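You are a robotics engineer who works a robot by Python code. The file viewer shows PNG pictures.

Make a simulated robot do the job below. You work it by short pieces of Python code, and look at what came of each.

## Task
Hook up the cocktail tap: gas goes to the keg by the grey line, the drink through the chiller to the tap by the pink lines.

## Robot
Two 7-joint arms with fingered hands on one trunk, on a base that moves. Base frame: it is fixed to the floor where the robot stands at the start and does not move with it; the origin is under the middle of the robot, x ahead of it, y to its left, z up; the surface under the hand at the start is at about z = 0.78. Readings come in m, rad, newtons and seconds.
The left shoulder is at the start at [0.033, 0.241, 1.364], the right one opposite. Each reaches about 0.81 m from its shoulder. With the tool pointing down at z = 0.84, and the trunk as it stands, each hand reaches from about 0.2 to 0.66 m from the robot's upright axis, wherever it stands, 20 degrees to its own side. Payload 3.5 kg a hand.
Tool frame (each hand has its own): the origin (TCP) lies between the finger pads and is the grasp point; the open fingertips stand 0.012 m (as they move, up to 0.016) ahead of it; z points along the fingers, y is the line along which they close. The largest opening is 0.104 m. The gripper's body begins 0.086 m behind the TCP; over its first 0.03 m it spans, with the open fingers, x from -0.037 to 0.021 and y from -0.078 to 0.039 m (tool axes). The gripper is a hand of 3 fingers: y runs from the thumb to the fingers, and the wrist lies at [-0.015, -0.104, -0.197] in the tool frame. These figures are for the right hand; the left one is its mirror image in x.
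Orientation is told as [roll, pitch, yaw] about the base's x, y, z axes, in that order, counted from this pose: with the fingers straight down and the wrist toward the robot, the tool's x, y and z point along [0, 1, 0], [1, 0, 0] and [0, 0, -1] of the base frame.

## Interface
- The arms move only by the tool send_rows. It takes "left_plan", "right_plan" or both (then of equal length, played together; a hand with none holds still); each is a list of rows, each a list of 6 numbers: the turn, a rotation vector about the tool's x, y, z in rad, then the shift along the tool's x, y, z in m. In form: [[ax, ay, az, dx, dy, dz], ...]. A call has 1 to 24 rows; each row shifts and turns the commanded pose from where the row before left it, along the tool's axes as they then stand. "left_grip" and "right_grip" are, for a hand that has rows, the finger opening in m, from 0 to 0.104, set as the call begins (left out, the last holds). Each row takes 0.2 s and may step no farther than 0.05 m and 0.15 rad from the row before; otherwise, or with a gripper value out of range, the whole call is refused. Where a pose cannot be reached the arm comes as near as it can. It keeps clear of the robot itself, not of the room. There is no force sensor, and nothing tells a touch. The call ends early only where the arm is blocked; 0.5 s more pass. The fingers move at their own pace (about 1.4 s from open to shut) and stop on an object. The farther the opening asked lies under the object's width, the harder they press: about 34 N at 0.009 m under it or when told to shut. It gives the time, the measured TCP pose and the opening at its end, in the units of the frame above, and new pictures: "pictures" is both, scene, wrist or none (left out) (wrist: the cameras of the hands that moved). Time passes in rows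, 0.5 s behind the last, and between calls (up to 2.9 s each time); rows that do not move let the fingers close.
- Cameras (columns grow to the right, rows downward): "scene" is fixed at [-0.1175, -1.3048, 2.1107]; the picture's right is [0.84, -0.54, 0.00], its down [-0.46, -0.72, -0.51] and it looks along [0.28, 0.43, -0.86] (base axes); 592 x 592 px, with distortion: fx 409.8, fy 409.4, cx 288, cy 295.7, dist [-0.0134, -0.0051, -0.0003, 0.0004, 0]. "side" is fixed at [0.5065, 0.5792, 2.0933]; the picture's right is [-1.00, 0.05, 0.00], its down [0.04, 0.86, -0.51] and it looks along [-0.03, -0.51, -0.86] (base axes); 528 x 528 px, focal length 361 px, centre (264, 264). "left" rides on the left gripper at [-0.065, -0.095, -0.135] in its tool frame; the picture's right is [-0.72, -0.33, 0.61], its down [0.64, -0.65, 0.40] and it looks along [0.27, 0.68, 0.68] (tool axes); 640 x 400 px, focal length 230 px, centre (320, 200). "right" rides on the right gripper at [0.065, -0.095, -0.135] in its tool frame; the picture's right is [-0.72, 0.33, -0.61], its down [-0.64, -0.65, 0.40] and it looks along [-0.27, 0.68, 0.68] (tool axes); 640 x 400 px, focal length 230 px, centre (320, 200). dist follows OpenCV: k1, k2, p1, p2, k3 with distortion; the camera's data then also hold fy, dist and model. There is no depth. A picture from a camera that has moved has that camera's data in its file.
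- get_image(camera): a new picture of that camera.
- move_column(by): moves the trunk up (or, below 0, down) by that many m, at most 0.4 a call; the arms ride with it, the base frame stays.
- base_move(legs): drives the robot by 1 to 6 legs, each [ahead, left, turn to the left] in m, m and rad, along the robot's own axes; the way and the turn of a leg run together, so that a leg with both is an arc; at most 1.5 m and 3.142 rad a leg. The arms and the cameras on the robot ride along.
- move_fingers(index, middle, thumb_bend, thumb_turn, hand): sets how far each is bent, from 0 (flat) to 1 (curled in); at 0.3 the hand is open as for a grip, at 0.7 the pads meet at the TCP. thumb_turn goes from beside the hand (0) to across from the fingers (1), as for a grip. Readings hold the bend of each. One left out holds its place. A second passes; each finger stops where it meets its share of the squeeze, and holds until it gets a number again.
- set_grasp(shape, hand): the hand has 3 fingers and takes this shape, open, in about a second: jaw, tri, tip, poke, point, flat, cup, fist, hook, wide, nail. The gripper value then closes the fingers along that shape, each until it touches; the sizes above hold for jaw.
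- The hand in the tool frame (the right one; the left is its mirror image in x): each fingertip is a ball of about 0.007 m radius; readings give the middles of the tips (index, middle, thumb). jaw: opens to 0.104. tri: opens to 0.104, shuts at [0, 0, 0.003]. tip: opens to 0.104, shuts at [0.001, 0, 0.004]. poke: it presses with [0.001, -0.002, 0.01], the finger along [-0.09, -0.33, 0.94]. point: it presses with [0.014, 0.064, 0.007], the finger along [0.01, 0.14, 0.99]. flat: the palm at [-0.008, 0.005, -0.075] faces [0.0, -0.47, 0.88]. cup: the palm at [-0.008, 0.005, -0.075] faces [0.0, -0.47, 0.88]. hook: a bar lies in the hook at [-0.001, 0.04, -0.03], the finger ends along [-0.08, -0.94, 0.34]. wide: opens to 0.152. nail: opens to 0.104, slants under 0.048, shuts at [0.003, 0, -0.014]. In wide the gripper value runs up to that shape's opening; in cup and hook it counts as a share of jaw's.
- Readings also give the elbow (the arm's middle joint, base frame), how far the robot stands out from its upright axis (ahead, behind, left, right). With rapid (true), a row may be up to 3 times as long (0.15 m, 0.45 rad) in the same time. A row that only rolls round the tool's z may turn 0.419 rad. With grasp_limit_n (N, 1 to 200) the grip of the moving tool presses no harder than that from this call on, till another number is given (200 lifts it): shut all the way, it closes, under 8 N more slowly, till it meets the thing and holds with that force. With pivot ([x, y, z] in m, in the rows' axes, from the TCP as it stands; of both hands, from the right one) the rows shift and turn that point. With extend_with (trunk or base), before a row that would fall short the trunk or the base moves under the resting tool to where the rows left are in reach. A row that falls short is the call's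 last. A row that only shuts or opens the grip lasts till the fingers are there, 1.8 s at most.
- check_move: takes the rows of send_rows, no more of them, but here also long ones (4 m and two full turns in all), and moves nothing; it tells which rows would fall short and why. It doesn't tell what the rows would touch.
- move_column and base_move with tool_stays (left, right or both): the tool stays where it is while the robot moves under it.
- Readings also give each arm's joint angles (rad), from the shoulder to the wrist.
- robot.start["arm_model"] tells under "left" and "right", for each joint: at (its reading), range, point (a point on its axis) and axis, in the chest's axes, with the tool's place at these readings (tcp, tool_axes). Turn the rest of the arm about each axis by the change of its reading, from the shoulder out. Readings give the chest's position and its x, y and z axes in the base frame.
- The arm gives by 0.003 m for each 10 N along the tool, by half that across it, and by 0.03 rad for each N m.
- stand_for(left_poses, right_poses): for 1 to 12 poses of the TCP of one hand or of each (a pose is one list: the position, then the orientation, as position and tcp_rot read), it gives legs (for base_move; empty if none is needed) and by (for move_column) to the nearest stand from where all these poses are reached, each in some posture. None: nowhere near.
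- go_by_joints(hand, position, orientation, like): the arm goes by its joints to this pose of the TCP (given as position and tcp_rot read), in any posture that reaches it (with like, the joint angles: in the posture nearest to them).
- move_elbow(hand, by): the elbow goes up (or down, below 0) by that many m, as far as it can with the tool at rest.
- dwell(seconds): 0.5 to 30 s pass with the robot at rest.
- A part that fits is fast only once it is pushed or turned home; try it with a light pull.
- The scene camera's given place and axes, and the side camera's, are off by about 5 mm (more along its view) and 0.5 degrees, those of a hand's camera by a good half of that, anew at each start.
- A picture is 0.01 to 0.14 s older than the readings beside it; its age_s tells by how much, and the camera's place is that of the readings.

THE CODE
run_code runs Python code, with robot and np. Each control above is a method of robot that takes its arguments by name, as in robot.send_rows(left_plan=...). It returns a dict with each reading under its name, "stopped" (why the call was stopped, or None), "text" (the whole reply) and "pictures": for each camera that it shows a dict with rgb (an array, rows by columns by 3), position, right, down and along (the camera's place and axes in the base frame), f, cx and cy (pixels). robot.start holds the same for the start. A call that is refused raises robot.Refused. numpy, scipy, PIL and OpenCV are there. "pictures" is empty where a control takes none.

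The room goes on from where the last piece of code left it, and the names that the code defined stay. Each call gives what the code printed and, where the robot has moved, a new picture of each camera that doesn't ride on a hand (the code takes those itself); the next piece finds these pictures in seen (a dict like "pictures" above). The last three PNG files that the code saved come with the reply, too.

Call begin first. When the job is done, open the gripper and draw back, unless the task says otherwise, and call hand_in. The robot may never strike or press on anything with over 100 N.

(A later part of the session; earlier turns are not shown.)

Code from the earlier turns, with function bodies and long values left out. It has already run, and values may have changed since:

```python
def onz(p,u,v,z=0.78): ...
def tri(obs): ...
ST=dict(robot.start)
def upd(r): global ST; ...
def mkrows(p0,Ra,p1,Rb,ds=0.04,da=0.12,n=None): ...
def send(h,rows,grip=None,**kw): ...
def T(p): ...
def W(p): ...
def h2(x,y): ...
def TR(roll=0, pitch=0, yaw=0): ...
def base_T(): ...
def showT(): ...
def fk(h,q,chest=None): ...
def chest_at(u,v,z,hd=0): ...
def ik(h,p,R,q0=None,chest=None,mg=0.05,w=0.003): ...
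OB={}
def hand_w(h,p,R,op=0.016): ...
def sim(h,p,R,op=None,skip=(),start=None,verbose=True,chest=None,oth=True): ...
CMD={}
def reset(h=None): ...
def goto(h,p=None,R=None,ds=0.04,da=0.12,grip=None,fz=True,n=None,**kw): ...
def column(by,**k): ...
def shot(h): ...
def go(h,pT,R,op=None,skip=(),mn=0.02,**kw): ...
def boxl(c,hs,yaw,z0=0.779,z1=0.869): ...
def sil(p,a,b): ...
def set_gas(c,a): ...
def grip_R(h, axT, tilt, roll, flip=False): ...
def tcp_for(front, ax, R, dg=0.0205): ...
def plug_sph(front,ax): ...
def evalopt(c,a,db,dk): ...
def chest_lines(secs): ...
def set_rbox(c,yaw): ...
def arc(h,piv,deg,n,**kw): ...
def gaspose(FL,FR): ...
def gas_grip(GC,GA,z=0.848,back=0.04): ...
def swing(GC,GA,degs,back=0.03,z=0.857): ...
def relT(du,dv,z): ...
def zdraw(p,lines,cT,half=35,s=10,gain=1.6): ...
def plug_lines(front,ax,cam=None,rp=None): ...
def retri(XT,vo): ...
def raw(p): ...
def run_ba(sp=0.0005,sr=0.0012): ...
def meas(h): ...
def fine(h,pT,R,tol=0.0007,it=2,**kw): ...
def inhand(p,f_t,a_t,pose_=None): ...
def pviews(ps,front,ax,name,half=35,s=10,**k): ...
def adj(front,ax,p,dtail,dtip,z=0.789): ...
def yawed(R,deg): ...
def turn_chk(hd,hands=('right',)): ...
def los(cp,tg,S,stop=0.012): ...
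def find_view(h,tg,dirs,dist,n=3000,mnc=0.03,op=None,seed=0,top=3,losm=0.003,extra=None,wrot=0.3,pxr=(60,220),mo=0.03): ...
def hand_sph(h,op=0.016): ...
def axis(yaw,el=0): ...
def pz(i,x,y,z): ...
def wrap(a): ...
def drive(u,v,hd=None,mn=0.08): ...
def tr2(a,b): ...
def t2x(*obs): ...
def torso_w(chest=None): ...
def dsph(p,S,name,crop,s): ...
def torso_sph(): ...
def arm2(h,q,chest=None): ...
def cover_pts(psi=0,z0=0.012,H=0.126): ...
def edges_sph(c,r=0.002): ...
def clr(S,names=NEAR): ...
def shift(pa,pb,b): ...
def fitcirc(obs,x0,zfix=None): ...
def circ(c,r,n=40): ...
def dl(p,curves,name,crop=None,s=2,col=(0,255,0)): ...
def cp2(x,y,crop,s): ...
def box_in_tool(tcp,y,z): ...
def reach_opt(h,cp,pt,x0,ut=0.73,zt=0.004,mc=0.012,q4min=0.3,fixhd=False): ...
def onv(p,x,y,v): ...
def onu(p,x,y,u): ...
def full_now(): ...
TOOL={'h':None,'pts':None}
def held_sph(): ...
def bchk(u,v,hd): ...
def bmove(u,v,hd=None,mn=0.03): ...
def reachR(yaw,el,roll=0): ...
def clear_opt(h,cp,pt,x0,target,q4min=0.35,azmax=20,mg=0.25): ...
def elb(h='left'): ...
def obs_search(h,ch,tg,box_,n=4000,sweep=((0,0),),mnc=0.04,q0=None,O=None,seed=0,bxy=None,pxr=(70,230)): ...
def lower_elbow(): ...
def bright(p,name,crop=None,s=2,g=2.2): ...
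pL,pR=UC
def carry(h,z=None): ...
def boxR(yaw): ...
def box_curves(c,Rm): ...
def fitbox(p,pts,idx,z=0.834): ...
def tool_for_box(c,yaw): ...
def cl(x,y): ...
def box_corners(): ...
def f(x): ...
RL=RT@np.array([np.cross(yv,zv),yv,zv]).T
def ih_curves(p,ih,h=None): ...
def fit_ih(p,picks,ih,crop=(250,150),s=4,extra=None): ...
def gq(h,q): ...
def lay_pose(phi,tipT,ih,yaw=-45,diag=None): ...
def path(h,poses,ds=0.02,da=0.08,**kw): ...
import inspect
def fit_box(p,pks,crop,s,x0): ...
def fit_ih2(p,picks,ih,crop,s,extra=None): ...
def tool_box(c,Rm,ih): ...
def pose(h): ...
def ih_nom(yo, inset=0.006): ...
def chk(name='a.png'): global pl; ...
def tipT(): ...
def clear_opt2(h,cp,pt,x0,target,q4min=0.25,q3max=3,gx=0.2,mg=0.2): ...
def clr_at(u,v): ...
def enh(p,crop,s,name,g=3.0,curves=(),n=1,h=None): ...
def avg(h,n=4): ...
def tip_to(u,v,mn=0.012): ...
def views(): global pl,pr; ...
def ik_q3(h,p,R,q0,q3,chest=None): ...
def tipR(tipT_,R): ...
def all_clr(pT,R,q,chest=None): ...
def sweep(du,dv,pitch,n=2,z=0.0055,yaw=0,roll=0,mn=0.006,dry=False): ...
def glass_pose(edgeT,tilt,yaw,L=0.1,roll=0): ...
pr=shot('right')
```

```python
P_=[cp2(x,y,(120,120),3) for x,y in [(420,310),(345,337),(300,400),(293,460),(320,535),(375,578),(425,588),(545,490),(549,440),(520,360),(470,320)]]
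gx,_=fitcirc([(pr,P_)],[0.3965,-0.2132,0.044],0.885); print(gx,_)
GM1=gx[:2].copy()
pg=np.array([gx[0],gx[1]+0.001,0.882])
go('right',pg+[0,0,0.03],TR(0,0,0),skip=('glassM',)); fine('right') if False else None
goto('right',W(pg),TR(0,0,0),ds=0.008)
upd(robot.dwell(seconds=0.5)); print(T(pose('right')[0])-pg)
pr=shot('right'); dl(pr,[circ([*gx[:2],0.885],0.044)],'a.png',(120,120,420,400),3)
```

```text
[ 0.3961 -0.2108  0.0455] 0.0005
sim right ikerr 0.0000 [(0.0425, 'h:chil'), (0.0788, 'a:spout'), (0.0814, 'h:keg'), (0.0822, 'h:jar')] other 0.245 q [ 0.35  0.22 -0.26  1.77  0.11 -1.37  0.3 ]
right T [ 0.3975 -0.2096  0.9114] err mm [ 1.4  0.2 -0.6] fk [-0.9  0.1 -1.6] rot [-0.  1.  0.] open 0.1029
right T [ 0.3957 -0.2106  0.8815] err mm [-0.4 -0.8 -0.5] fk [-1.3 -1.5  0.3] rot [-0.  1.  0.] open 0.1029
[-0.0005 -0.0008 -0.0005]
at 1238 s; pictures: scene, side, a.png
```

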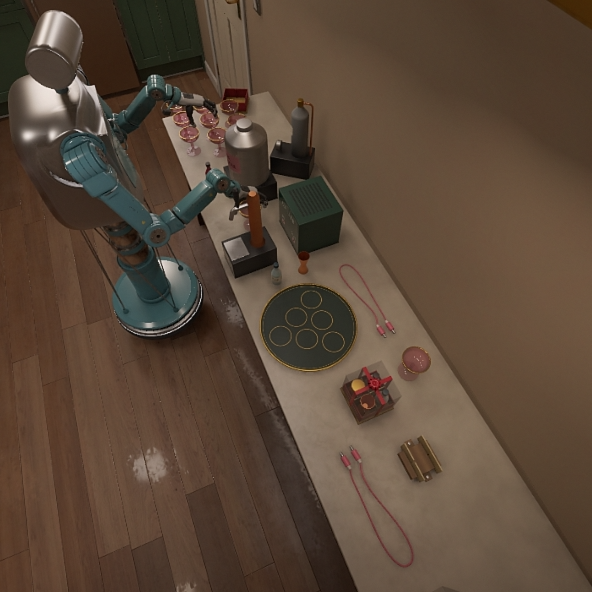

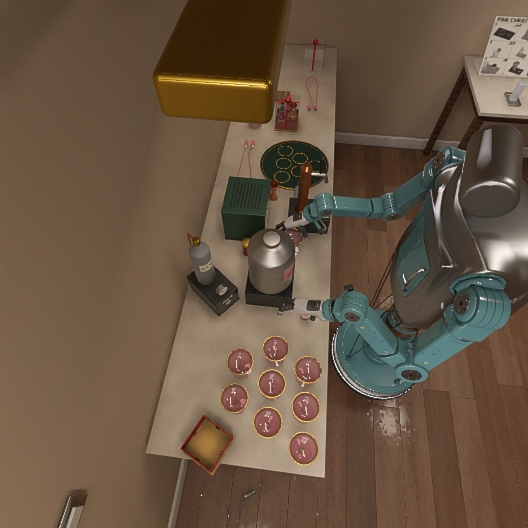

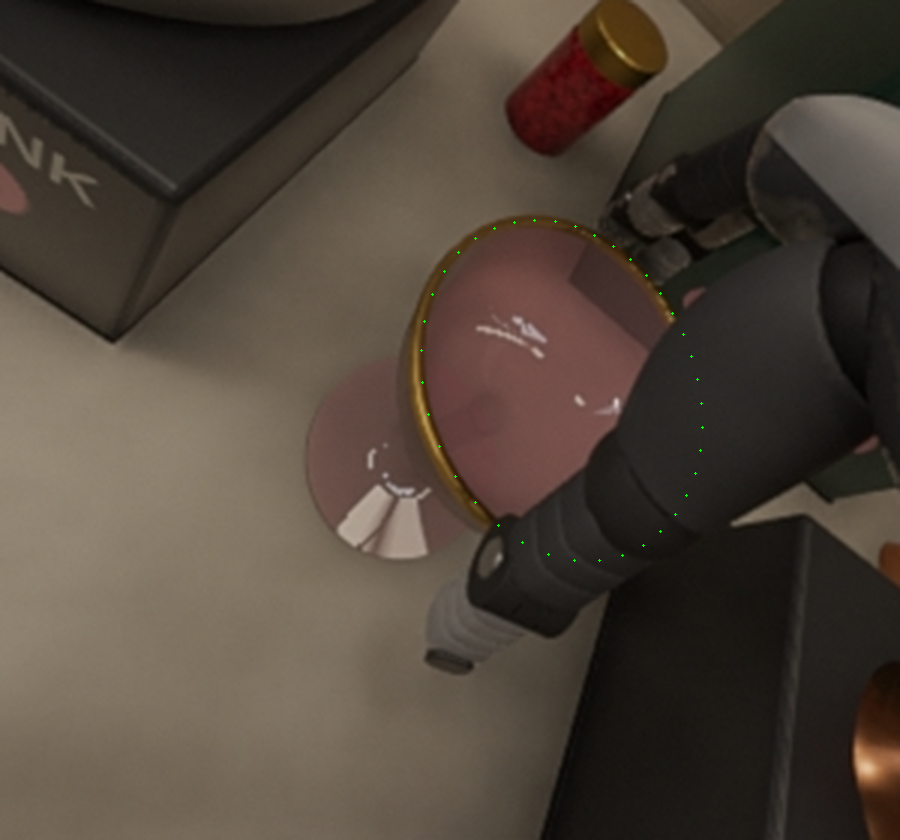

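```python
send('right',[[0,0,0,0,0,0]]*4,grip=0.06,grasp_limit_n=6); print(ST['right_opening'],ST['right_fingertips'])
send('right',[[0,0,0,0,0,0]]*3,grasp_limit_n=10); print(ST['right_opening'],ST['right_fingertips'])
pr0=shot('right'); t,R=pr0['tool']; GIH=R.T@(W([*gx[:2],0.78])-t); print(GIH)
send('right',[[0,0,0,0,0,-0.005]]*4); upd(robot.dwell(seconds=0.5)); print(ST['right_opening'])
def gl_curves(p,g,Rg=np.eye(3),who='tool'):
    t,R=p[who]; out=[]
    for r_,h_ in ((0.035,0.0),(0.0445,0.105)):
        out.append([t+R@(g+Rg@np.array([r_*np.cos(a),r_*np.sin(a),-h_])) for a in np.linspace(0,6.283,40)])
    return out
pr=shot('right'); dl(pr0,gl_curves(pr0,GIH),'a.png',(200,170,380,330),5); dl(pr,gl_curves(pr,GIH),'b.png',(200,170,380,330),5)
```

```text
0.0833 [[0.0062, 0.048, 0.004], [-0.0114, 0.0468, 0.0041], [-0.0002, -0.049, 0.0036]]
0.0823 [[0.0062, 0.048, 0.004], [-0.0114, 0.0468, 0.0041], [0.0001, -0.0487, 0.0031]]
[-0.0001  0.0005  0.101 ]
0.0823
at 1242 s; pictures: scene, side, a.png, b.png
```

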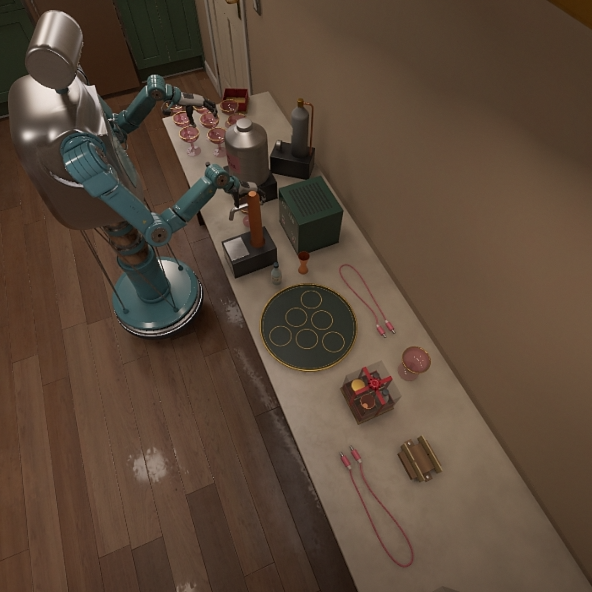

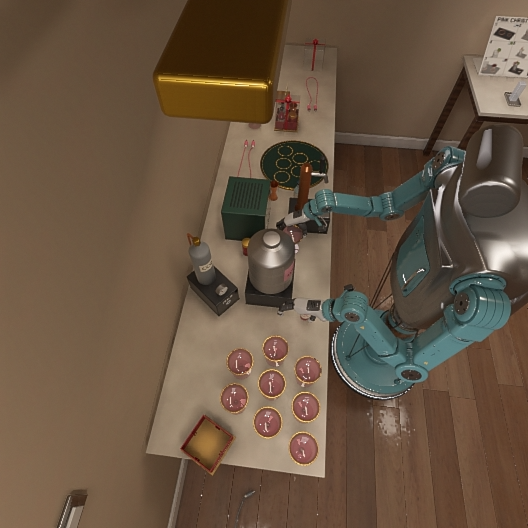

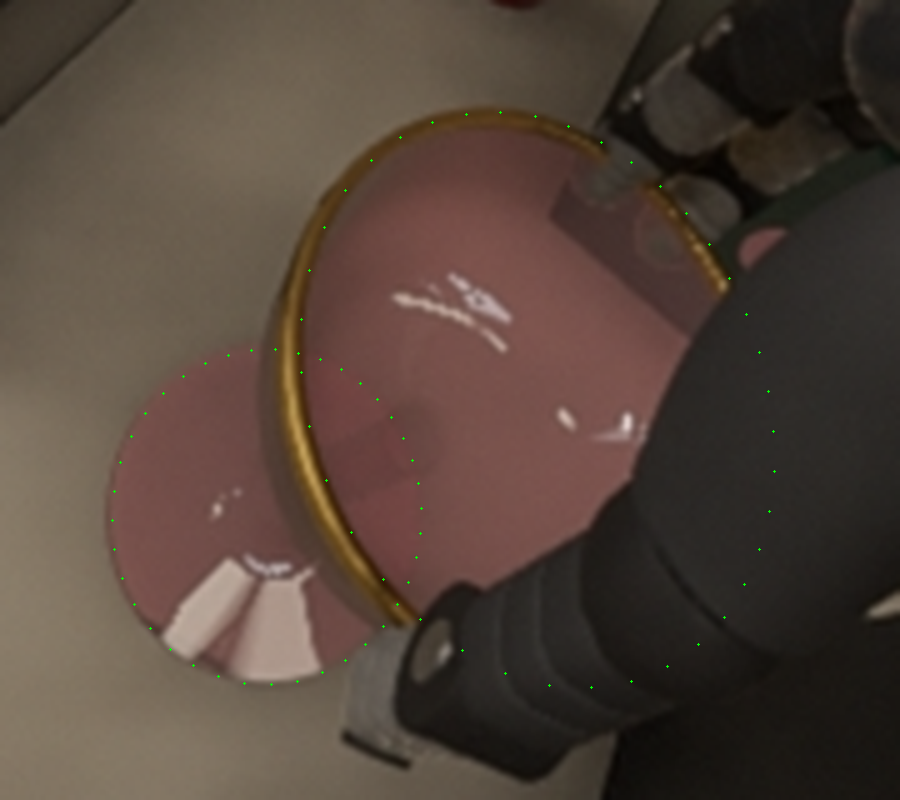

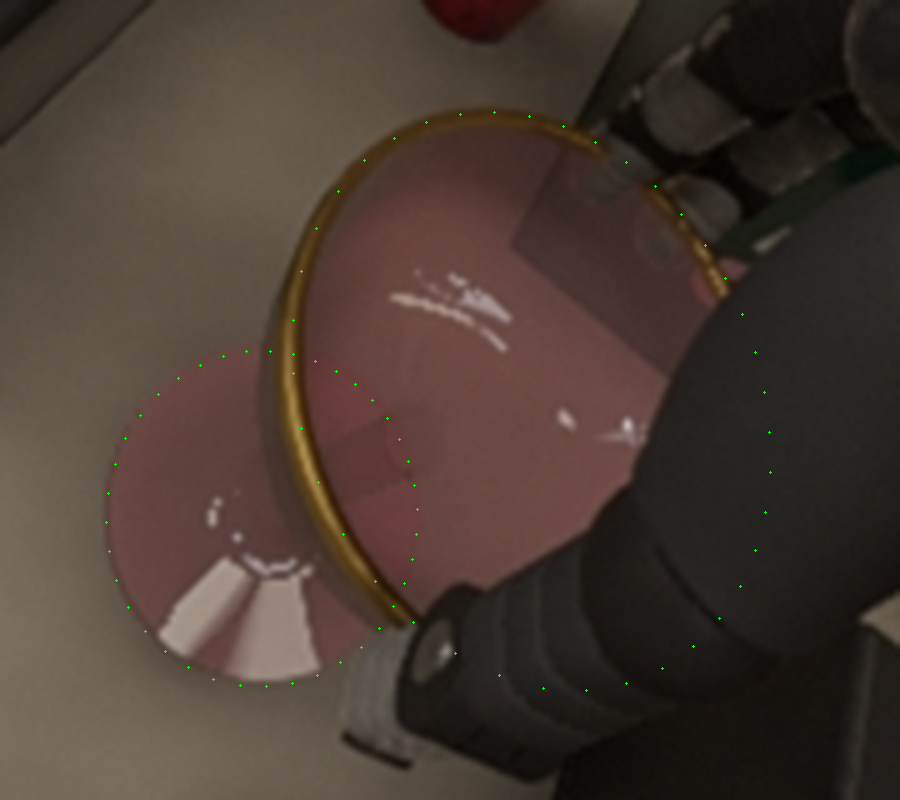

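```python
OBglassM=OB.pop('glassM')
ring=lambda r_,z_,s:[[r_*np.cos(a),r_*np.sin(a),z_,s] for a in np.linspace(0,6.283,13)[:-1]]
TOOL.update(h='right',pts=np.array(ring(0.033,GIH[2]-0.002,0.002)+ring(0.043,0.0,0.003)+ring(0.03,0.035,0.004)))
reset('right'); go('right',[0.39,-0.21,0.99],TR(0,0,0),ds=0.02)
bmove(-0.42,0.0,None,mn=0.03)
bmove(-0.42,1.2,None,mn=0.05)
pr=shot('right'); dl(pr,gl_curves(pr,GIH),'b.png',(200,170,380,330),4); print(ST['right_opening'])
```

```text
sim right ikerr 0.0000 [(0.0513, 'h:chil'), (0.0787, 'a:spout'), (0.0822, 'h:keg'), (0.0941, 'a:tower')] other 0.238 q [ 0.45  0.22 -0.24  1.94  0.15 -1.63  0.3 ]
right T [ 0.3901 -0.2113  0.9909] err mm [ 0.1 -1.3  0.9] fk [-1.5 -1.2  2. ] rot [-0.  1.  0.] open 0.0822
bchk [(0.0639, 'chil'), (0.066, 'kegb'), (0.0708, 'keg')]
base [-0.4195 -0.0021] -0.6
bchk [(0.1339, 'g7'), (0.1377, 'g5'), (0.1378, 'g2')]
base [-0.4136  1.1835] -1.0
0.0821
at 1252 s; pictures: scene, side, b.png
```

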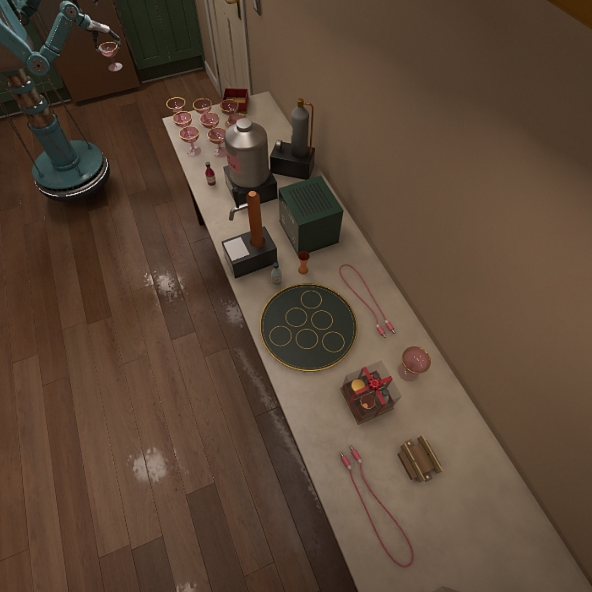

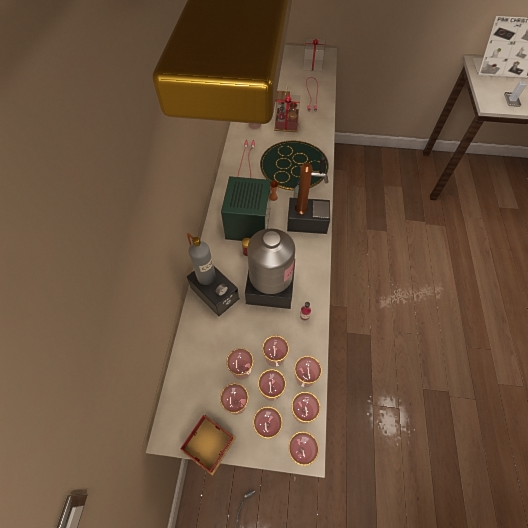

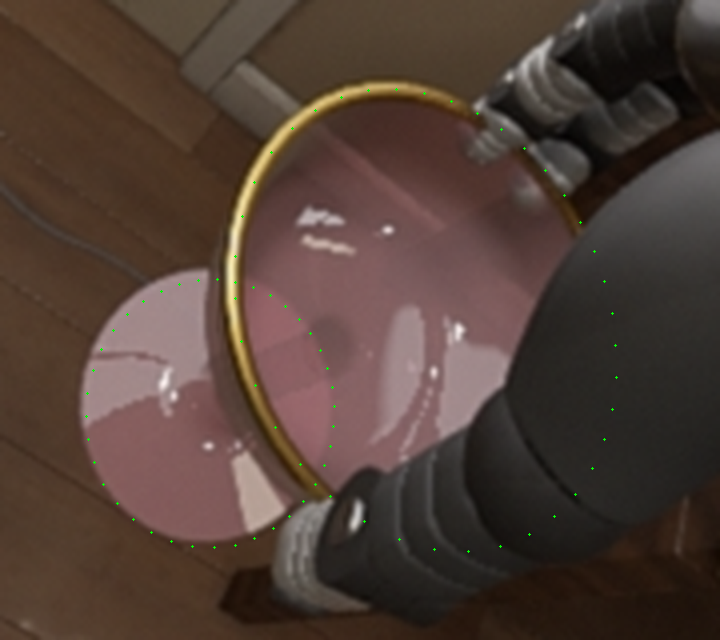

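```python
import inspect
names=['upd','pose','showT','base_T','relT','TR','goto','go','path','fine','meas','send','arc','reset','gj','gq','carry','column','bmove','clr_at','glass_pose','gl_curves','shot','avg','enh','proj','hp','dl','tri']
print(ST.keys())
showT()
```

```text
upd (r)
pose (h)
showT ()
base_T ()
relT (du, dv, z)
TR (roll=0, pitch=0, yaw=0)
goto (h, p=None, R=None, ds=0.04, da=0.12, grip=None, fz=True, n=None, **kw)
go (h, pT, R, op=None, skip=(), mn=0.02, **kw)
path (h, poses, ds=0.02, da=0.08, **kw)
fine (h, pT, R, tol=0.0007, it=2, **kw)
meas (h)
send (h, rows, grip=None, **kw)
arc (h, piv, deg, n, **kw)
reset (h=None)
gj (h, pT, R, q0=array([ 0.7 ,  0.45, -0.3 ,  1.9 ,  0.3 , -1.2 ,  0.3 ]))
gq (h, q)
carry (h, z=None)
column (by, **k)
bmove (u, v, hd=None, mn=0.03)
clr_at (u, v)
gl_curves (p, g, Rg=array([[1., 0., 0.],
       [0., 1., 0.],
       [0., 0., 1.]]), who='tool')
shot (h)
avg (h, n=4)
enh (p, crop, s, name, g=3.0, curves=(), n=1, h=None)
proj (p, X)
hp (p, x, y, z)
dl (p, curves, name, crop=None, s=2, col=(0, 255, 0))
tri (obs)
dict_keys(['stopped', 'text', 'time', 'left_position', 'left_tcp_rot', 'left_opening', 'left_shape', 'left_bend', 'left_fingertips', 'left_joint angles', 'left_elbow', 'right_position', 'right_tcp_rot', 'right_opening', 'right_shape', 'right_bend', 'right_fingertips', 'right_joint angles', 'right_elbow', 'trunk travel left (down, up)', 'robot x, y, heading', 'stands out', 'chest position', 'chest axes', 'pictures', 'arm_model', "left joints allow a turn about the tool's z of", 'left hand out of reach, approached as far as the arm can', "right joints allow a turn about the tool's z of", 'right hand out of reach, approached as far as the arm can', 'the left hand was carried 0.051 m aside'])
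left T [0.0584 1.3714 1.0204] rpy [ -0.  -14.9  -6. ] open 0.0811 q [0.216, 0.22, -0.192, 2.257, 0.093, -1.457, 0.227] elb [-0.2961  1.4801  1.0121]
right T [0.0847 0.9677 0.9911] rpy [ 0.  -0.1 -0.7] open 0.0821 q [0.452, 0.222, -0.236, 1.948, 0.15, -1.639, 0.293] elb [-0.2398  0.8792  1.0328]
base (array([-0.4136,  1.1835]), -0.016999999999999987) chest [-0.3937  1.1827  1.2987] t 1251.6
at 1252 s; pictures: none, as the robot has not moved
```

```python
print(ST['stands out'], ST['trunk travel left (down, up)'])
print(list(OB.keys()))
for hd in (30,45):
  ch=chest_at(0.10,1.33,0.9055,hd)
  sh=T(fk('right',[0]*7,ch)[2][1]); print('hd',hd,'shoulder',sh)
  for tilt in (8,11,14,18):
    rows=[]
    for eu in (0.40,0.44,0.48,0.52,0.56):
        row=[]
        for dv in (0.06,0,-0.06,-0.12):
            p,R=glass_pose([eu,sh[1]+dv,0.0],tilt,0)
            q,e=ik('right',W(p),R,[0.5,0.05,0,0.5,0,-0.3,0],ch,mg=0.02)
            row.append('%.2f%s'%(q[3],'*' if e>0.001 else ' '))
        rows.append('%.2f: '%eu+' '.join(row))
    print(' tilt',tilt,' | '.join(rows))
p,R=glass_pose([0.48,sh[1],0.0],14,0); print(p, ik('right',W(p),R,[0.5,0.05,0,0.5,0,-0.3,0],ch,mg=0.02))
```

```text
[0.578, 0.24, 0.359, 0.361] [-0.393, 0.361]
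['table', 'wall', 'kegb', 'keg', 'kegn', 'gasb', 'gas', 'gauge', 'pipe', 'chil', 'tapb', 'tower', 'spout', 'glassR', 'bottle', 'jar', 'jigger', 'sbottle', 'gift', 'tray', 'rib', 'g0', 'g1', 'g2', 'g3', 'g4', 'g5', 'g6', 'g7', 'switch', 'round', 'booth', 't2', 't3', 'cab', 'legFL', 'legBL', 'apron', 'wall3', 'k_base', 'k_prop', 'k_rack', 'k_card', 'k_trees', 'k_disc', 'k_sp', 'wallS', 'cover', 'bow', 'dframe', 'dhandle', 'line', 'rbox']
hd 30 shoulder [0.3848 1.2167 0.896 ]
 tilt 8 0.40: 0.20* 0.21* 0.20* 0.20* | 0.44: 0.21* 0.23* 0.21* 0.20* | 0.48: 0.22* 0.29  0.21* 0.20* | 0.52: 0.21* 0.23  0.20* 0.20* | 0.56: 0.20* 0.20* 0.20* 0.20*
 tilt 11 0.40: 0.26  0.34  0.21* 0.20* | 0.44: 0.40  0.45  0.26  0.20* | 0.48: 0.41  0.45  0.28  0.20* | 0.52: 0.31  0.38  0.21* 0.20* | 0.56: 0.20* 0.21* 0.20* 0.20*
 tilt 14 0.40: 0.46  0.50  0.37  0.20* | 0.44: 0.51  0.54  0.43  0.20* | 0.48: 0.49  0.53  0.41  0.20* | 0.52: 0.39  0.44  0.25  0.20* | 0.56: 0.20* 0.21* 0.20* 0.20*
 tilt 18 0.40: 0.57  0.60  0.51  0.21* | 0.44: 0.58  0.61  0.52  0.21* | 0.48: 0.54  0.56  0.46  0.21* | 0.52: 0.41  0.45  0.28  0.20* | 0.56: 0.23* 0.21* 0.21* 0.20*
hd 45 shoulder [0.4044 1.2943 0.896 ]
 tilt 8 0.40: 0.20* 0.20* 0.20* 0.20* | 0.44: 0.20* 0.21* 0.20* 0.20* | 0.48: 0.21* 0.26  0.21* 0.20* | 0.52: 0.21* 0.27  0.21* 0.20* | 0.56: 0.20* 0.21* 0.20* 0.20*
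 tilt 11 0.40: 0.21* 0.22* 0.20* 0.20* | 0.44: 0.35  0.41  0.22* 0.20* | 0.48: 0.41  0.46  0.29  0.20* | 0.52: 0.38  0.43  0.23  0.20* | 0.56: 0.19* 0.26  0.21* 0.20*
 tilt 14 0.40: 0.41  0.45  0.28  0.20* | 0.44: 0.50  0.53  0.41  0.20* | 0.48: 0.51  0.54  0.43  0.20* | 0.52: 0.46  0.49  0.35  0.20* | 0.56: 0.14  0.34  0.21* 0.20*
 tilt 18 0.40: 0.55  0.58  0.48  0.21* | 0.44: 0.58  0.61  0.52  0.21* | 0.48: 0.57  0.59  0.50  0.21* | 0.52: 0.49  0.52  0.40  0.20* | 0.56: 0.28* 0.32  0.22* 0.20*
[0.4702 1.2943 0.1055] (array([ 0.2858, -0.1291,  0.6697,  0.5415,  0.1469,  0.1001, -0.0379]), np.float64(9.661015270126229e-05))
at 1252 s; pictures: none, as the robot has not moved
```

```python
reset()
bmove(-0.30,1.25,45)
go('right',relT(0.40,-0.27,0.74),TR(0,0,35),ds=0.025,da=0.08)
go('left',relT(0.40,0.27,0.78),TR(0,0,45))
showT()
```

```text
bchk [(0.3518, 'table'), (0.3814, 'g7'), (0.3861, 'apron')]
bchk [(0.4861, 'cab'), (0.507, 'line'), (0.5459, 'dhandle')]
base [-0.2992  1.2448] 45.3
sim right ikerr 0.0000 [(0.4955, 'a:table'), (0.5151, 'a:g7'), (0.5332, 'a:apron'), (0.5389, 'h:dhandle')] other 0.241 q [-0.11  0.24 -0.15  1.64 -0.06 -0.84  0.46]
right T [0.1728 1.3419 0.7381] err mm [-1.4  3.  -1.9] fk [-1.8  2.6 -2.6] rot [-1.  1.  1.] open 0.082
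sim left ikerr 0.0000 [(0.4728, 'h:cab'), (0.5257, 'a:cab'), (0.893, 'h:wall'), (0.9571, 'h:dhandle')] other 0.331 q [-0.13  0.28 -0.12  1.8   0.13 -0.93  0.21]
left T [-0.2083  1.7209  0.7778] err mm [ 0.7  1.7 -2.2] fk [ 0.8  1.4 -1.9] rot [-4. -5. -0.] open 0.0811
left T [-0.2083  1.7209  0.7778] rpy [-0.3 -0.1 45. ] open 0.0811 q [-0.122, 0.286, -0.115, 1.782, 0.138, -0.918, 0.209] elb [-0.5165  1.493   1.0068]
right T [0.1727 1.3421 0.7384] rpy [ 0.   0.1 35.1] open 0.082 q [-0.099, 0.23, -0.15, 1.63, -0.068, -0.834, 0.454] elb [-0.0672  1.051   1.0015]
base (array([-0.2987,  1.245 ]), 0.79) chest [-0.2832  1.2674  1.2987] t 1260.3
at 1260 s; pictures: scene, side
```

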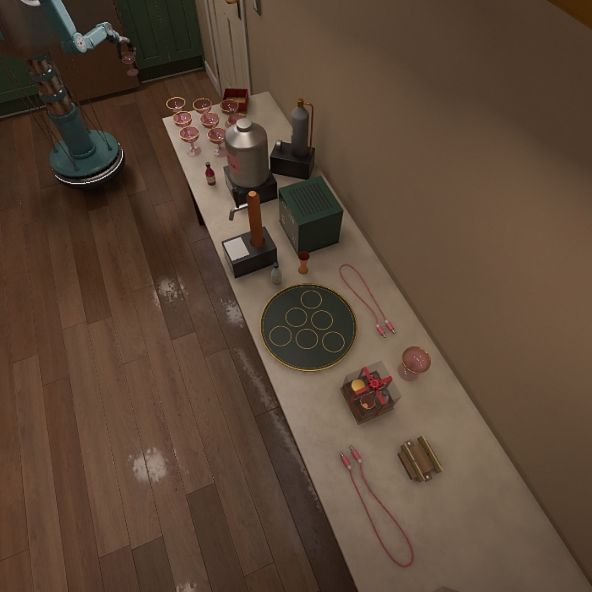

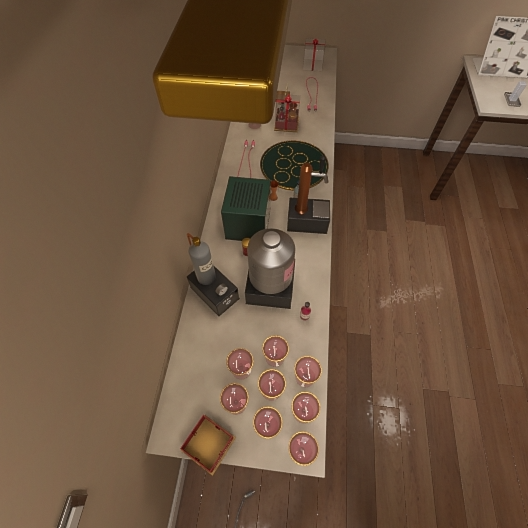

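```python
column(-0.2); showT()
column(ST['trunk travel left (down, up)'][0]); showT(); print(ST['trunk travel left (down, up)'])
p=shot('right'); dl(p,gl_curves(p,GIH),'a.png')
```

```text
chest [-0.242   1.3089  1.1006] None
left T [-0.2092  1.7218  0.5799] rpy [ 0.1  0.  45. ] open 0.0811 q [-0.157, 0.288, -0.079, 1.948, 0.099, -0.899, 0.222] elb [-0.5175  1.4941  0.8158]
right T [0.1719 1.3384 0.5399] rpy [ 0.   0.1 35.1] open 0.0813 q [-0.141, 0.147, -0.033, 1.796, -0.073, -0.799, 0.333] elb [-0.0836  1.0649  0.8105]
base (array([-0.2987,  1.245 ]), 0.79) chest [-0.242   1.3089  1.1006] t 1263.4
chest [-0.1804  1.3705  0.9074] None
left T [-0.2092  1.7214  0.3875] rpy [-0.2 -0.5 45. ] open 0.0811 q [-0.204, 0.269, -0.017, 2.124, 0.063, -0.768, 0.22] elb [-0.508   1.4911  0.655 ]
right T [0.1734 1.3385 0.3476] rpy [-0.1  0.2 35.2] open 0.0813 q [-0.159, 0.07, 0.047, 1.97, -0.059, -0.691, 0.239] elb [-0.0946  1.0848  0.6425]
base (array([-0.2987,  1.245 ]), 0.79) chest [-0.1804  1.3705  0.9074] t 1266.4
[0.0, 0.754]
at 1266 s; pictures: scene, side, a.png
```

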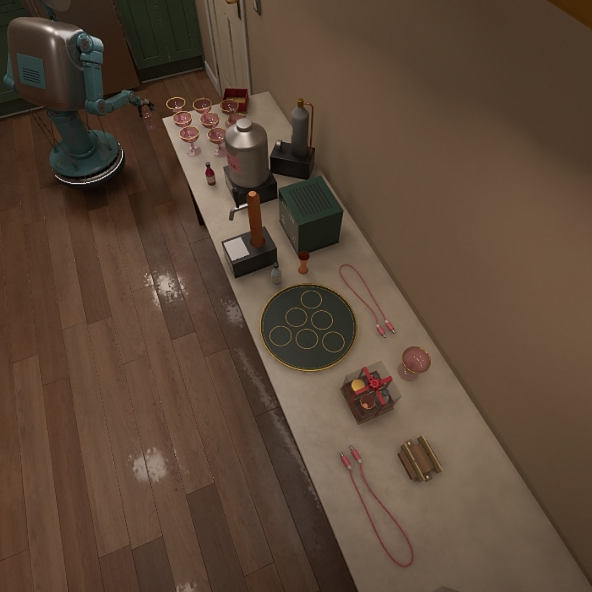

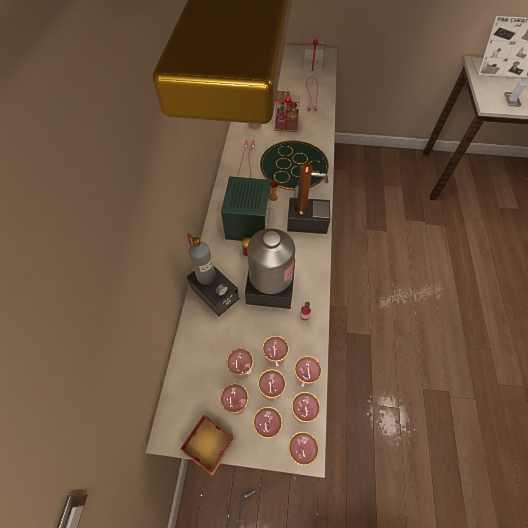

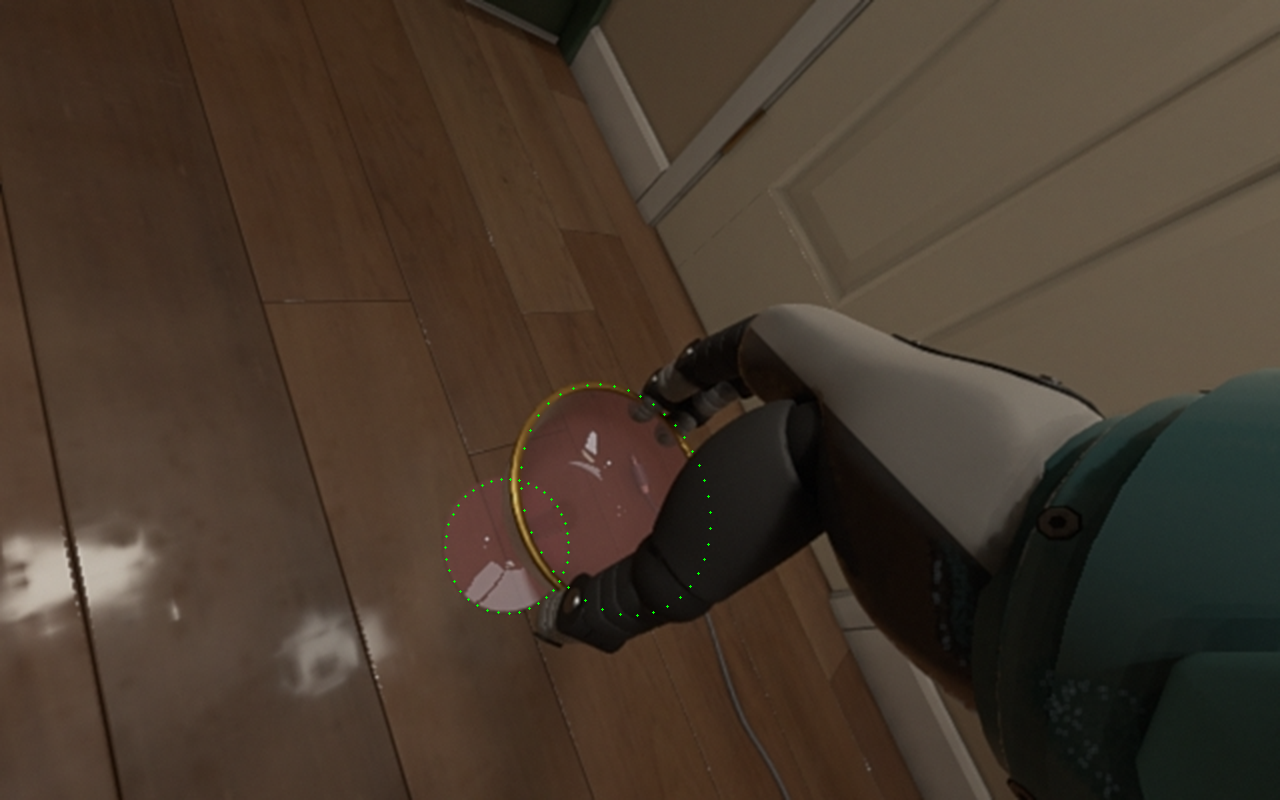

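```python
(u0,v0),h0=base_T()
p,R=glass_pose([u0+0.36,v0-0.02,0.10],14,0)
go('right',p,R,ds=0.02,da=0.06)
showT()
ch=chest_at(0.115,1.32,0.9074,45)
p,R=glass_pose([0.49,1.29,0.0],14,0)
q,e=ik('right',W(p),R,None,ch,mg=0.02); print(q,e)
O=np.vstack([hand_w('right',W(p),R,0.082),arm2('right',q,ch)])
obs=obs_search('left',ch,np.array([0.49,1.30,0.0]),[(0.2,0.5),(1.35,1.6),(0.2,0.45)],n=20000,O=O,bxy=(0.115,1.32))
```

```text
sim right ikerr 0.0000 [(0.3233, 'h:line'), (0.4633, 'a:line'), (0.5246, 'a:table'), (0.5476, 'a:legFL')] other 0.335 q [-0.14 -0.32  0.41  1.43 -0.29 -0.36  0.52]
right T [0.0523 1.2264 0.2043] err mm [ 0.7  1.4 -1.2] fk [ 0.8 -0.1 -1.5] rot [ 3.  2. -4.] open 0.0813
left T [-0.209   1.7214  0.3873] rpy [-0.1 -0.3 45. ] open 0.0811 q [-0.202, 0.269, -0.017, 2.126, 0.065, -0.771, 0.22] elb [-0.5102  1.4928  0.6552]
right T [0.0523 1.2264 0.2043] rpy [ 0.2 14.1 -0.2] open 0.0813 q [-0.192, 0.093, -0.119, 1.421, -0.623, -0.578, 1.44] elb [-0.0983  1.0791  0.6439]
base (array([-0.2987,  1.245 ]), 0.79) chest [-0.1795  1.3706  0.9075] t 1269.0
[ 0.2601  0.1214 -0.407   0.52   -1.2722 -0.3728  2.4348] 0.0007279924423087308
0.405 cam [0.381 1.458 0.356] tcp [0.3952 1.5142 0.1888] [537. 194.] [ 0.54 -0.15 -1.05  0.72 -0.34 -0.57  1.21] 0.2588 0.03
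0.407 cam [0.324 1.46  0.336] tcp [0.435  1.5234 0.2124] [496.  99.] [ 0.5  -0.15 -1.02  0.79 -0.59 -0.36  0.35] 0.2629 0.022
0.412 cam [0.345 1.465 0.348] tcp [0.4446 1.5112 0.2088] [495. 154.] [ 0.61 -0.15 -1.13  0.7  -0.17 -0.29  0.35] 0.2624 0.042
0.415 cam [0.35  1.413 0.374] tcp [0.4521 1.482  0.2465] [517. 164.] [ 0.51 -0.15 -1.21  0.92 -0.58 -0.56  0.67] 0.2764 0.016
at 1269 s; pictures: scene, side
```

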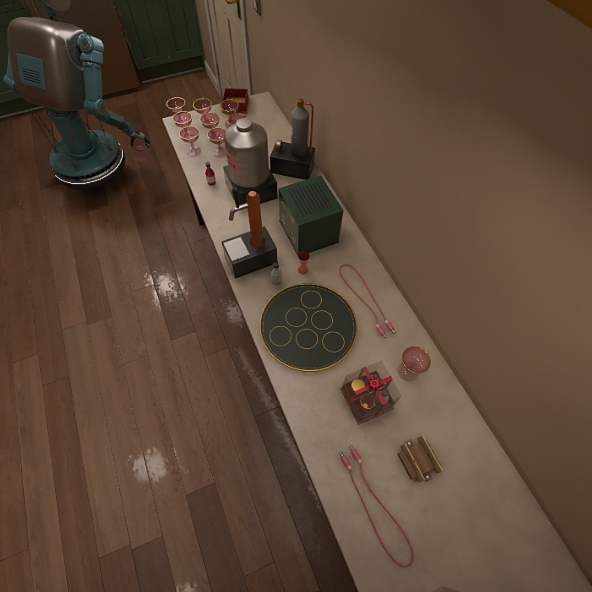

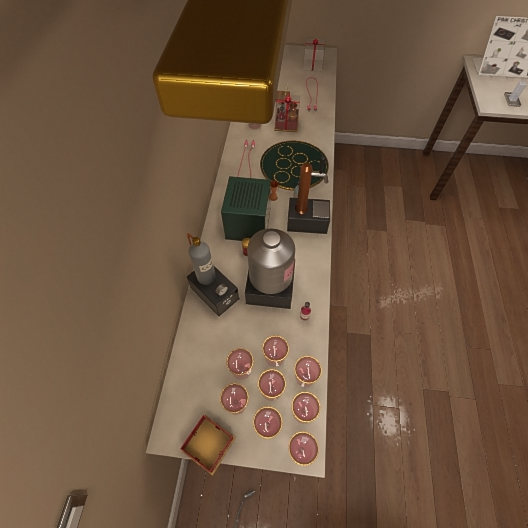

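```python
print(OB['line'])
bmove(0.115,1.32,None)
showT()
OBline=OB.pop('line')
pL,RL,qL=obs[2]
sim('left',W(pL),RL)
print(robot.check_move(left_plan=mkrows(*CMD['left'][:2],W(pL),RL,0.04,0.12))['text'][:600])
```

```text
('b', array([0.515, 1.04 , 0.05 ]), array([0.065, 0.36 , 0.05 ]), 0.0)
bchk [(-0.0018, 'line'), (0.2873, 'wall'), (0.2894, 'dhandle')]
Traceback (most recent call last):
  File "code287", line 3, in <module>
    bmove(0.115,1.32,None)
    ~~~~~^^^^^^^^^^^^^^^^^
  File "code128", line 22, in bmove
    if bchk(u,v,np.degrees(h0))<mn: reset(); raise RuntimeError('unsafe base')
                                             ^^^^^^^^^^^^^^^^^^^^^^^^^^^^^^^^^
RuntimeError: unsafe base
at 1269 s; pictures: none, as the robot has not moved
```

```python
OB['line']=('b',np.array([0.515,1.04,0.01]),np.array([0.065,0.36,0.01]),0.0)
bmove(0.115,1.32,None)
showT()
pL,RL,qL=obs[2]
sim('left',W(pL),RL)
print(robot.check_move(left_plan=mkrows(*CMD['left'][:2],W(pL),RL,0.04,0.12))['text'][:600])
```

```text
bchk [(0.0782, 'line'), (0.2873, 'wall'), (0.2894, 'dhandle')]
base [0.1188 1.3185] 43.9
left T [0.2192 1.7882 0.3874] rpy [-0.1 -0.4 43.7] open 0.0811 q [-0.202, 0.269, -0.017, 2.124, 0.065, -0.771, 0.22] elb [-0.0858  1.5672  0.656 ]
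right T [0.4693 1.2883 0.2029] rpy [ 0.  14.2 -1.3] open 0.0813 q [-0.192, 0.093, -0.12, 1.424, -0.62, -0.579, 1.435] elb [0.3138 1.1464 0.6456]
base (array([0.1188, 1.3185]), 0.766) chest [0.2408 1.4383 0.9065] t 1271.7
sim left ikerr 0.0000 [(0.2, 'h:line'), (0.3129, 'h:wall'), (0.3328, 'a:line'), (0.3971, 'a:wall')] other 0.076 q [ 0.48 -0.2  -0.75  0.75 -0.05 -0.29 -0.17]
every row is in reach
left fingertips at the last pose, as now bent (base frame): [[0.733, 1.394, 0.203], [0.739, 1.41, 0.202], [0.646, 1.431, 0.207]]
at 1272 s; pictures: scene, side
```

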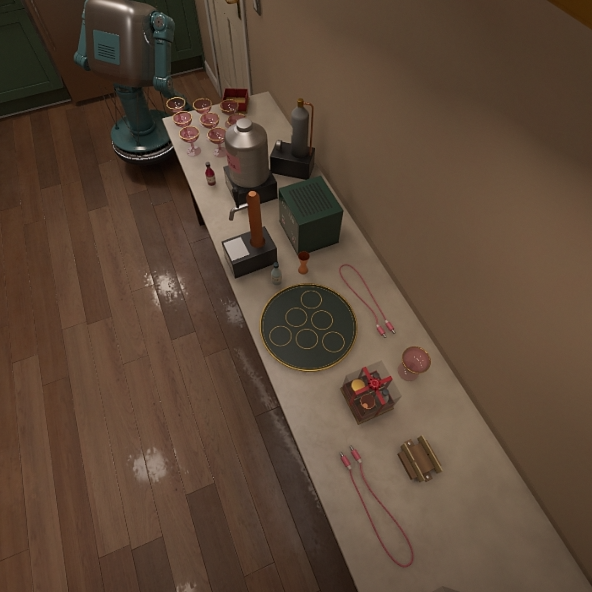

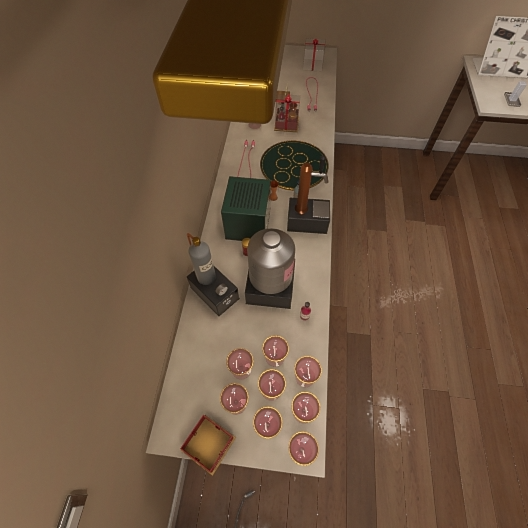

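```python
go('left',pL,RL,op=0.016)
p,R=glass_pose([0.45,1.30,0.03],14,0)
go('right',p,R,ds=0.015,da=0.05,skip=('line',))
upd(robot.dwell(seconds=0.5))
a=avg('right',4); b=avg('left',4)
enh(a,(120,130,440,380),4,'a.png',g=2.0,curves=gl_curves(a,GIH))
enh(b,(340,40,640,300),4,'b.png',g=2.0,curves=gl_curves(b,GIH,who='oth'))
showT()
```

```text
sim left ikerr 0.0000 [(0.2037, 'h:line'), (0.329, 'h:wall'), (0.3328, 'a:line'), (0.3971, 'a:wall')] other 0.076 q [ 0.48 -0.2  -0.75  0.75 -0.05 -0.29 -0.17]
left T [0.445  1.5108 0.2097] err mm [ 0.5 -0.4  0.9] fk [2.2 0.  1.6] rot [ 0.  2. -2.] open 0.0151
sim right ikerr 0.0002 [(0.2824, 'a:dhandle'), (0.2982, 'h:wall'), (0.3396, 'a:wall'), (0.3686, 'h:dframe')] other 0.066 q [ 0.02 -0.01 -0.1   0.92 -1.14 -0.39  1.9 ]
right T [0.4401 1.3006 0.1353] err mm [-0.1  0.6 -0.2] fk [-0.2  0.3  1.4] rot [-0. -2. -1.] open 0.0813
left T [0.4449 1.511  0.2094] rpy [-1.3  2.1 -9.9] open 0.0151 q [0.545, -0.147, -0.972, 0.763, -0.131, -0.305, 0.148] elb [0.1568 1.5973 0.6036]
right T [0.4401 1.3006 0.1355] rpy [-0.  13.9 -0.1] open 0.0813 q [0.04, 0.082, -0.309, 0.918, -1.045, -0.483, 2.019] elb [0.3532 1.1914 0.6132]
base (array([0.1193, 1.3186]), 0.766) chest [0.2414 1.4382 0.9076] t 1276.3
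at 1276 s; pictures: scene, side, a.png, b.png
```

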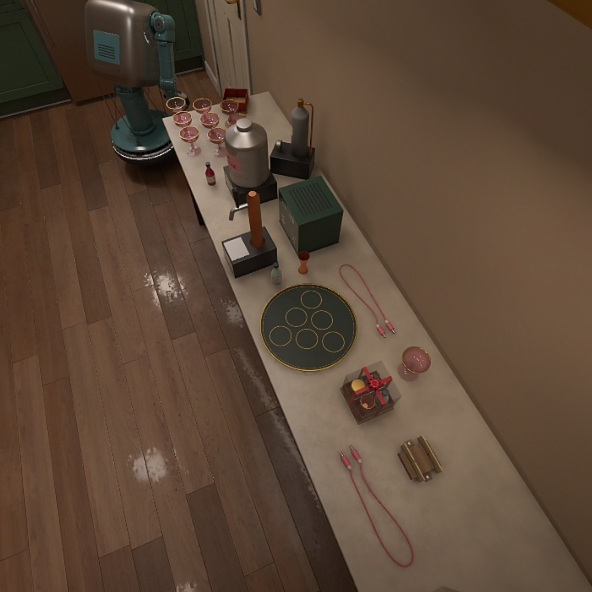

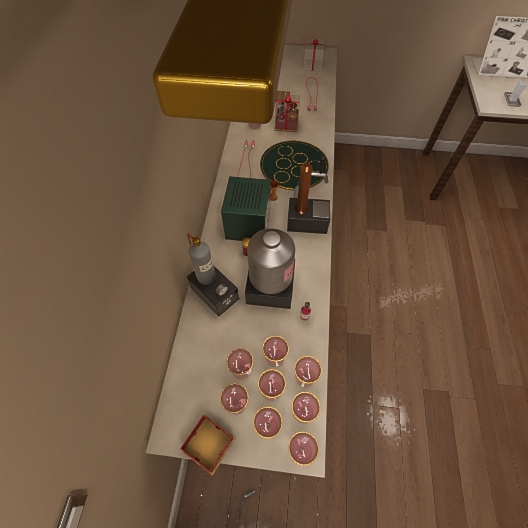

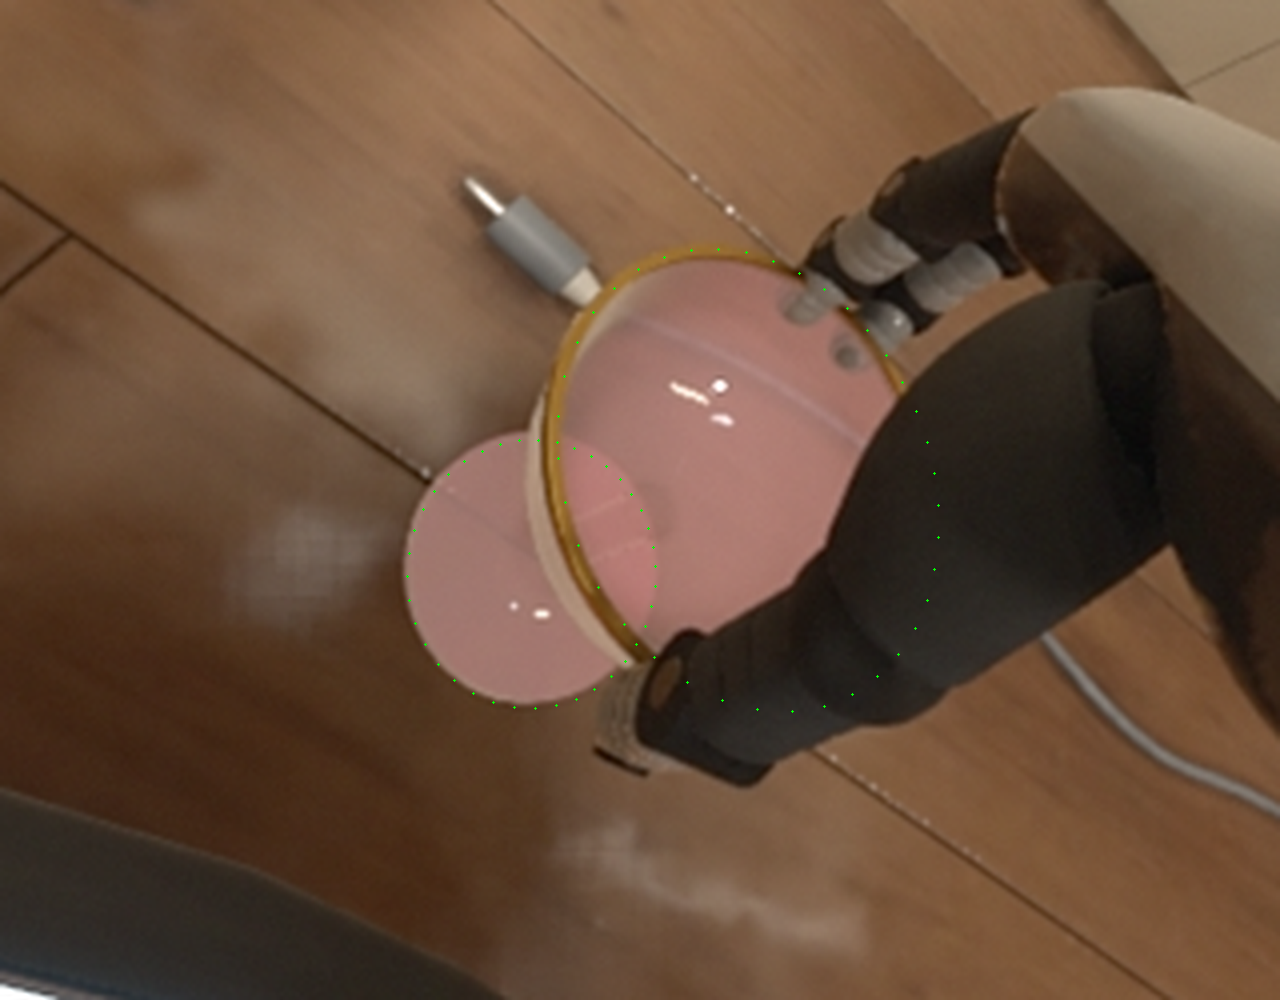

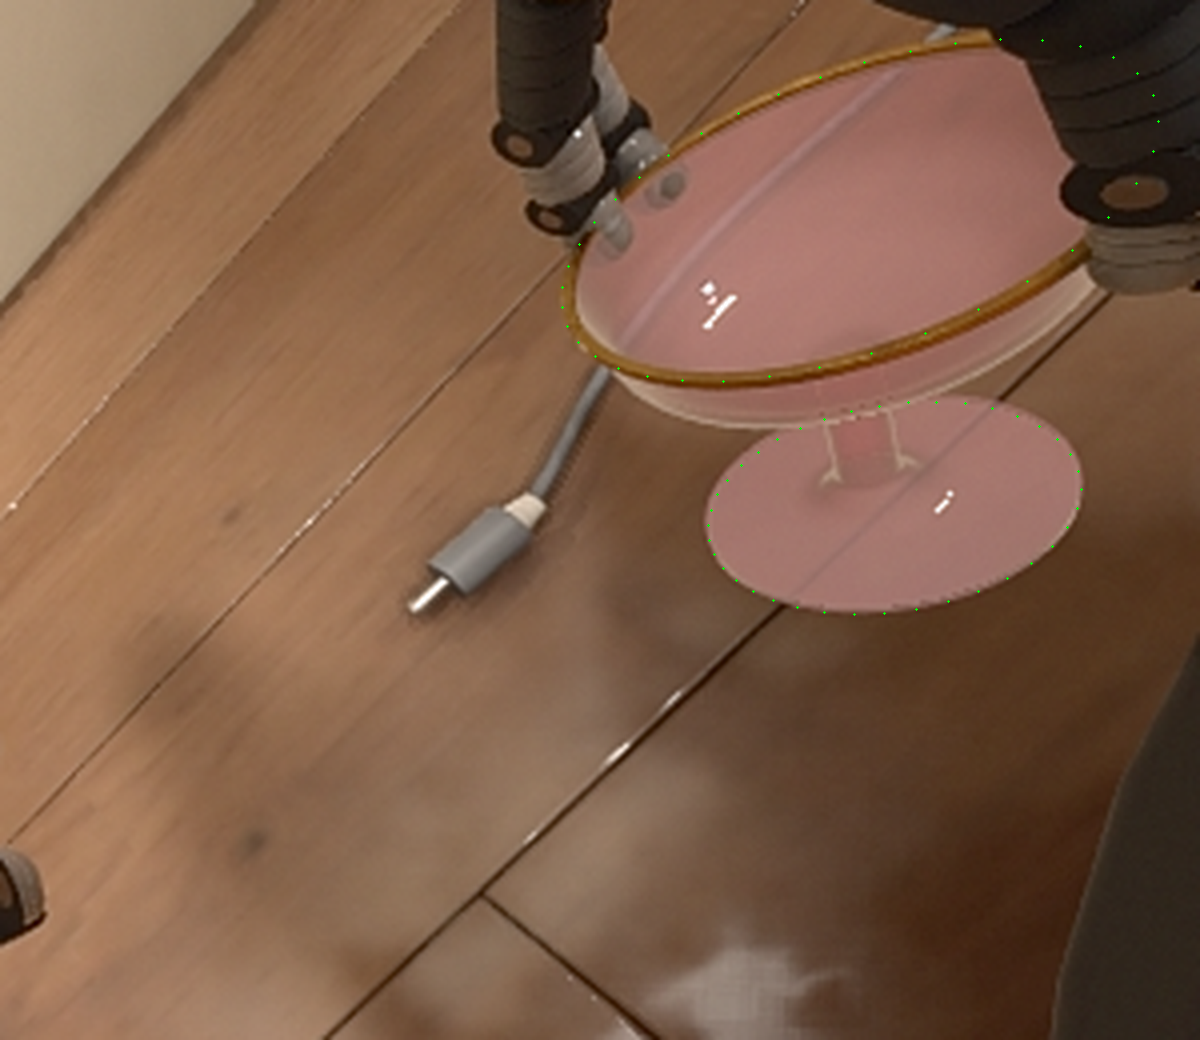

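```python
ca=(120,130,440,380); cb=(340,40,640,300)
def px(x,y,crop,s): return (x/s+crop[0]-0.5,y/s+crop[1]-0.5)
for nm,A,B in (('tip',(468,180),(412,610)),('bf',(508,215),(450,578)),('boot',(597,297),(537,500))):
    X,e=tri([(a,*px(*A,ca,4)),(b,*px(*B,cb,4))]); print(nm,T(X),e, T(onz(a,*px(*A,ca,4),0.009)),T(onz(b,*px(*B,cb,4),0.009)))
for B in ((560,450),(600,378),(650,305),(760,185),(900,75)): print('b',T(onz(b,*px(*B,cb,4),0.0025)))
for A in ((640,322),(760,372),(860,440),(1045,635),(1170,762),(1275,810)): print('a',T(onz(a,*px(*A,ca,4),0.0025)))
```

```text
tip [0.5001 1.3839 0.0129] [array([-0.2,  0.2]), array([-0.2, -0.1])] [0.5021 1.3842 0.009 ] [0.5015 1.383  0.009 ]
bf [0.4977 1.3679 0.0157] [array([-0.4,  0.6]), array([-0.6, -0.3])] [0.5015 1.368  0.009 ] [0.4997 1.366  0.009 ]
boot [0.4939 1.3305 0.0184] [array([-0.5,  0.6]), array([-0.7, -0.3])] [0.4989 1.3293 0.009 ] [0.497  1.3268 0.009 ]
b [0.5069 1.304  0.0025]
b [0.5153 1.2737 0.0025]
b [0.5212 1.2416 0.0025]
b [0.523  1.187  0.0025]
b [0.5141 1.137  0.0025]
a [0.5044 1.3115 0.0025]
a [0.5191 1.2644 0.0025]
a [0.5242 1.2151 0.0025]
a [0.5105 1.0981 0.0025]
a [0.5018 1.0101 0.0025]
a [0.5161 0.9365 0.0025]
at 1276 s; pictures: none, as the robot has not moved
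```

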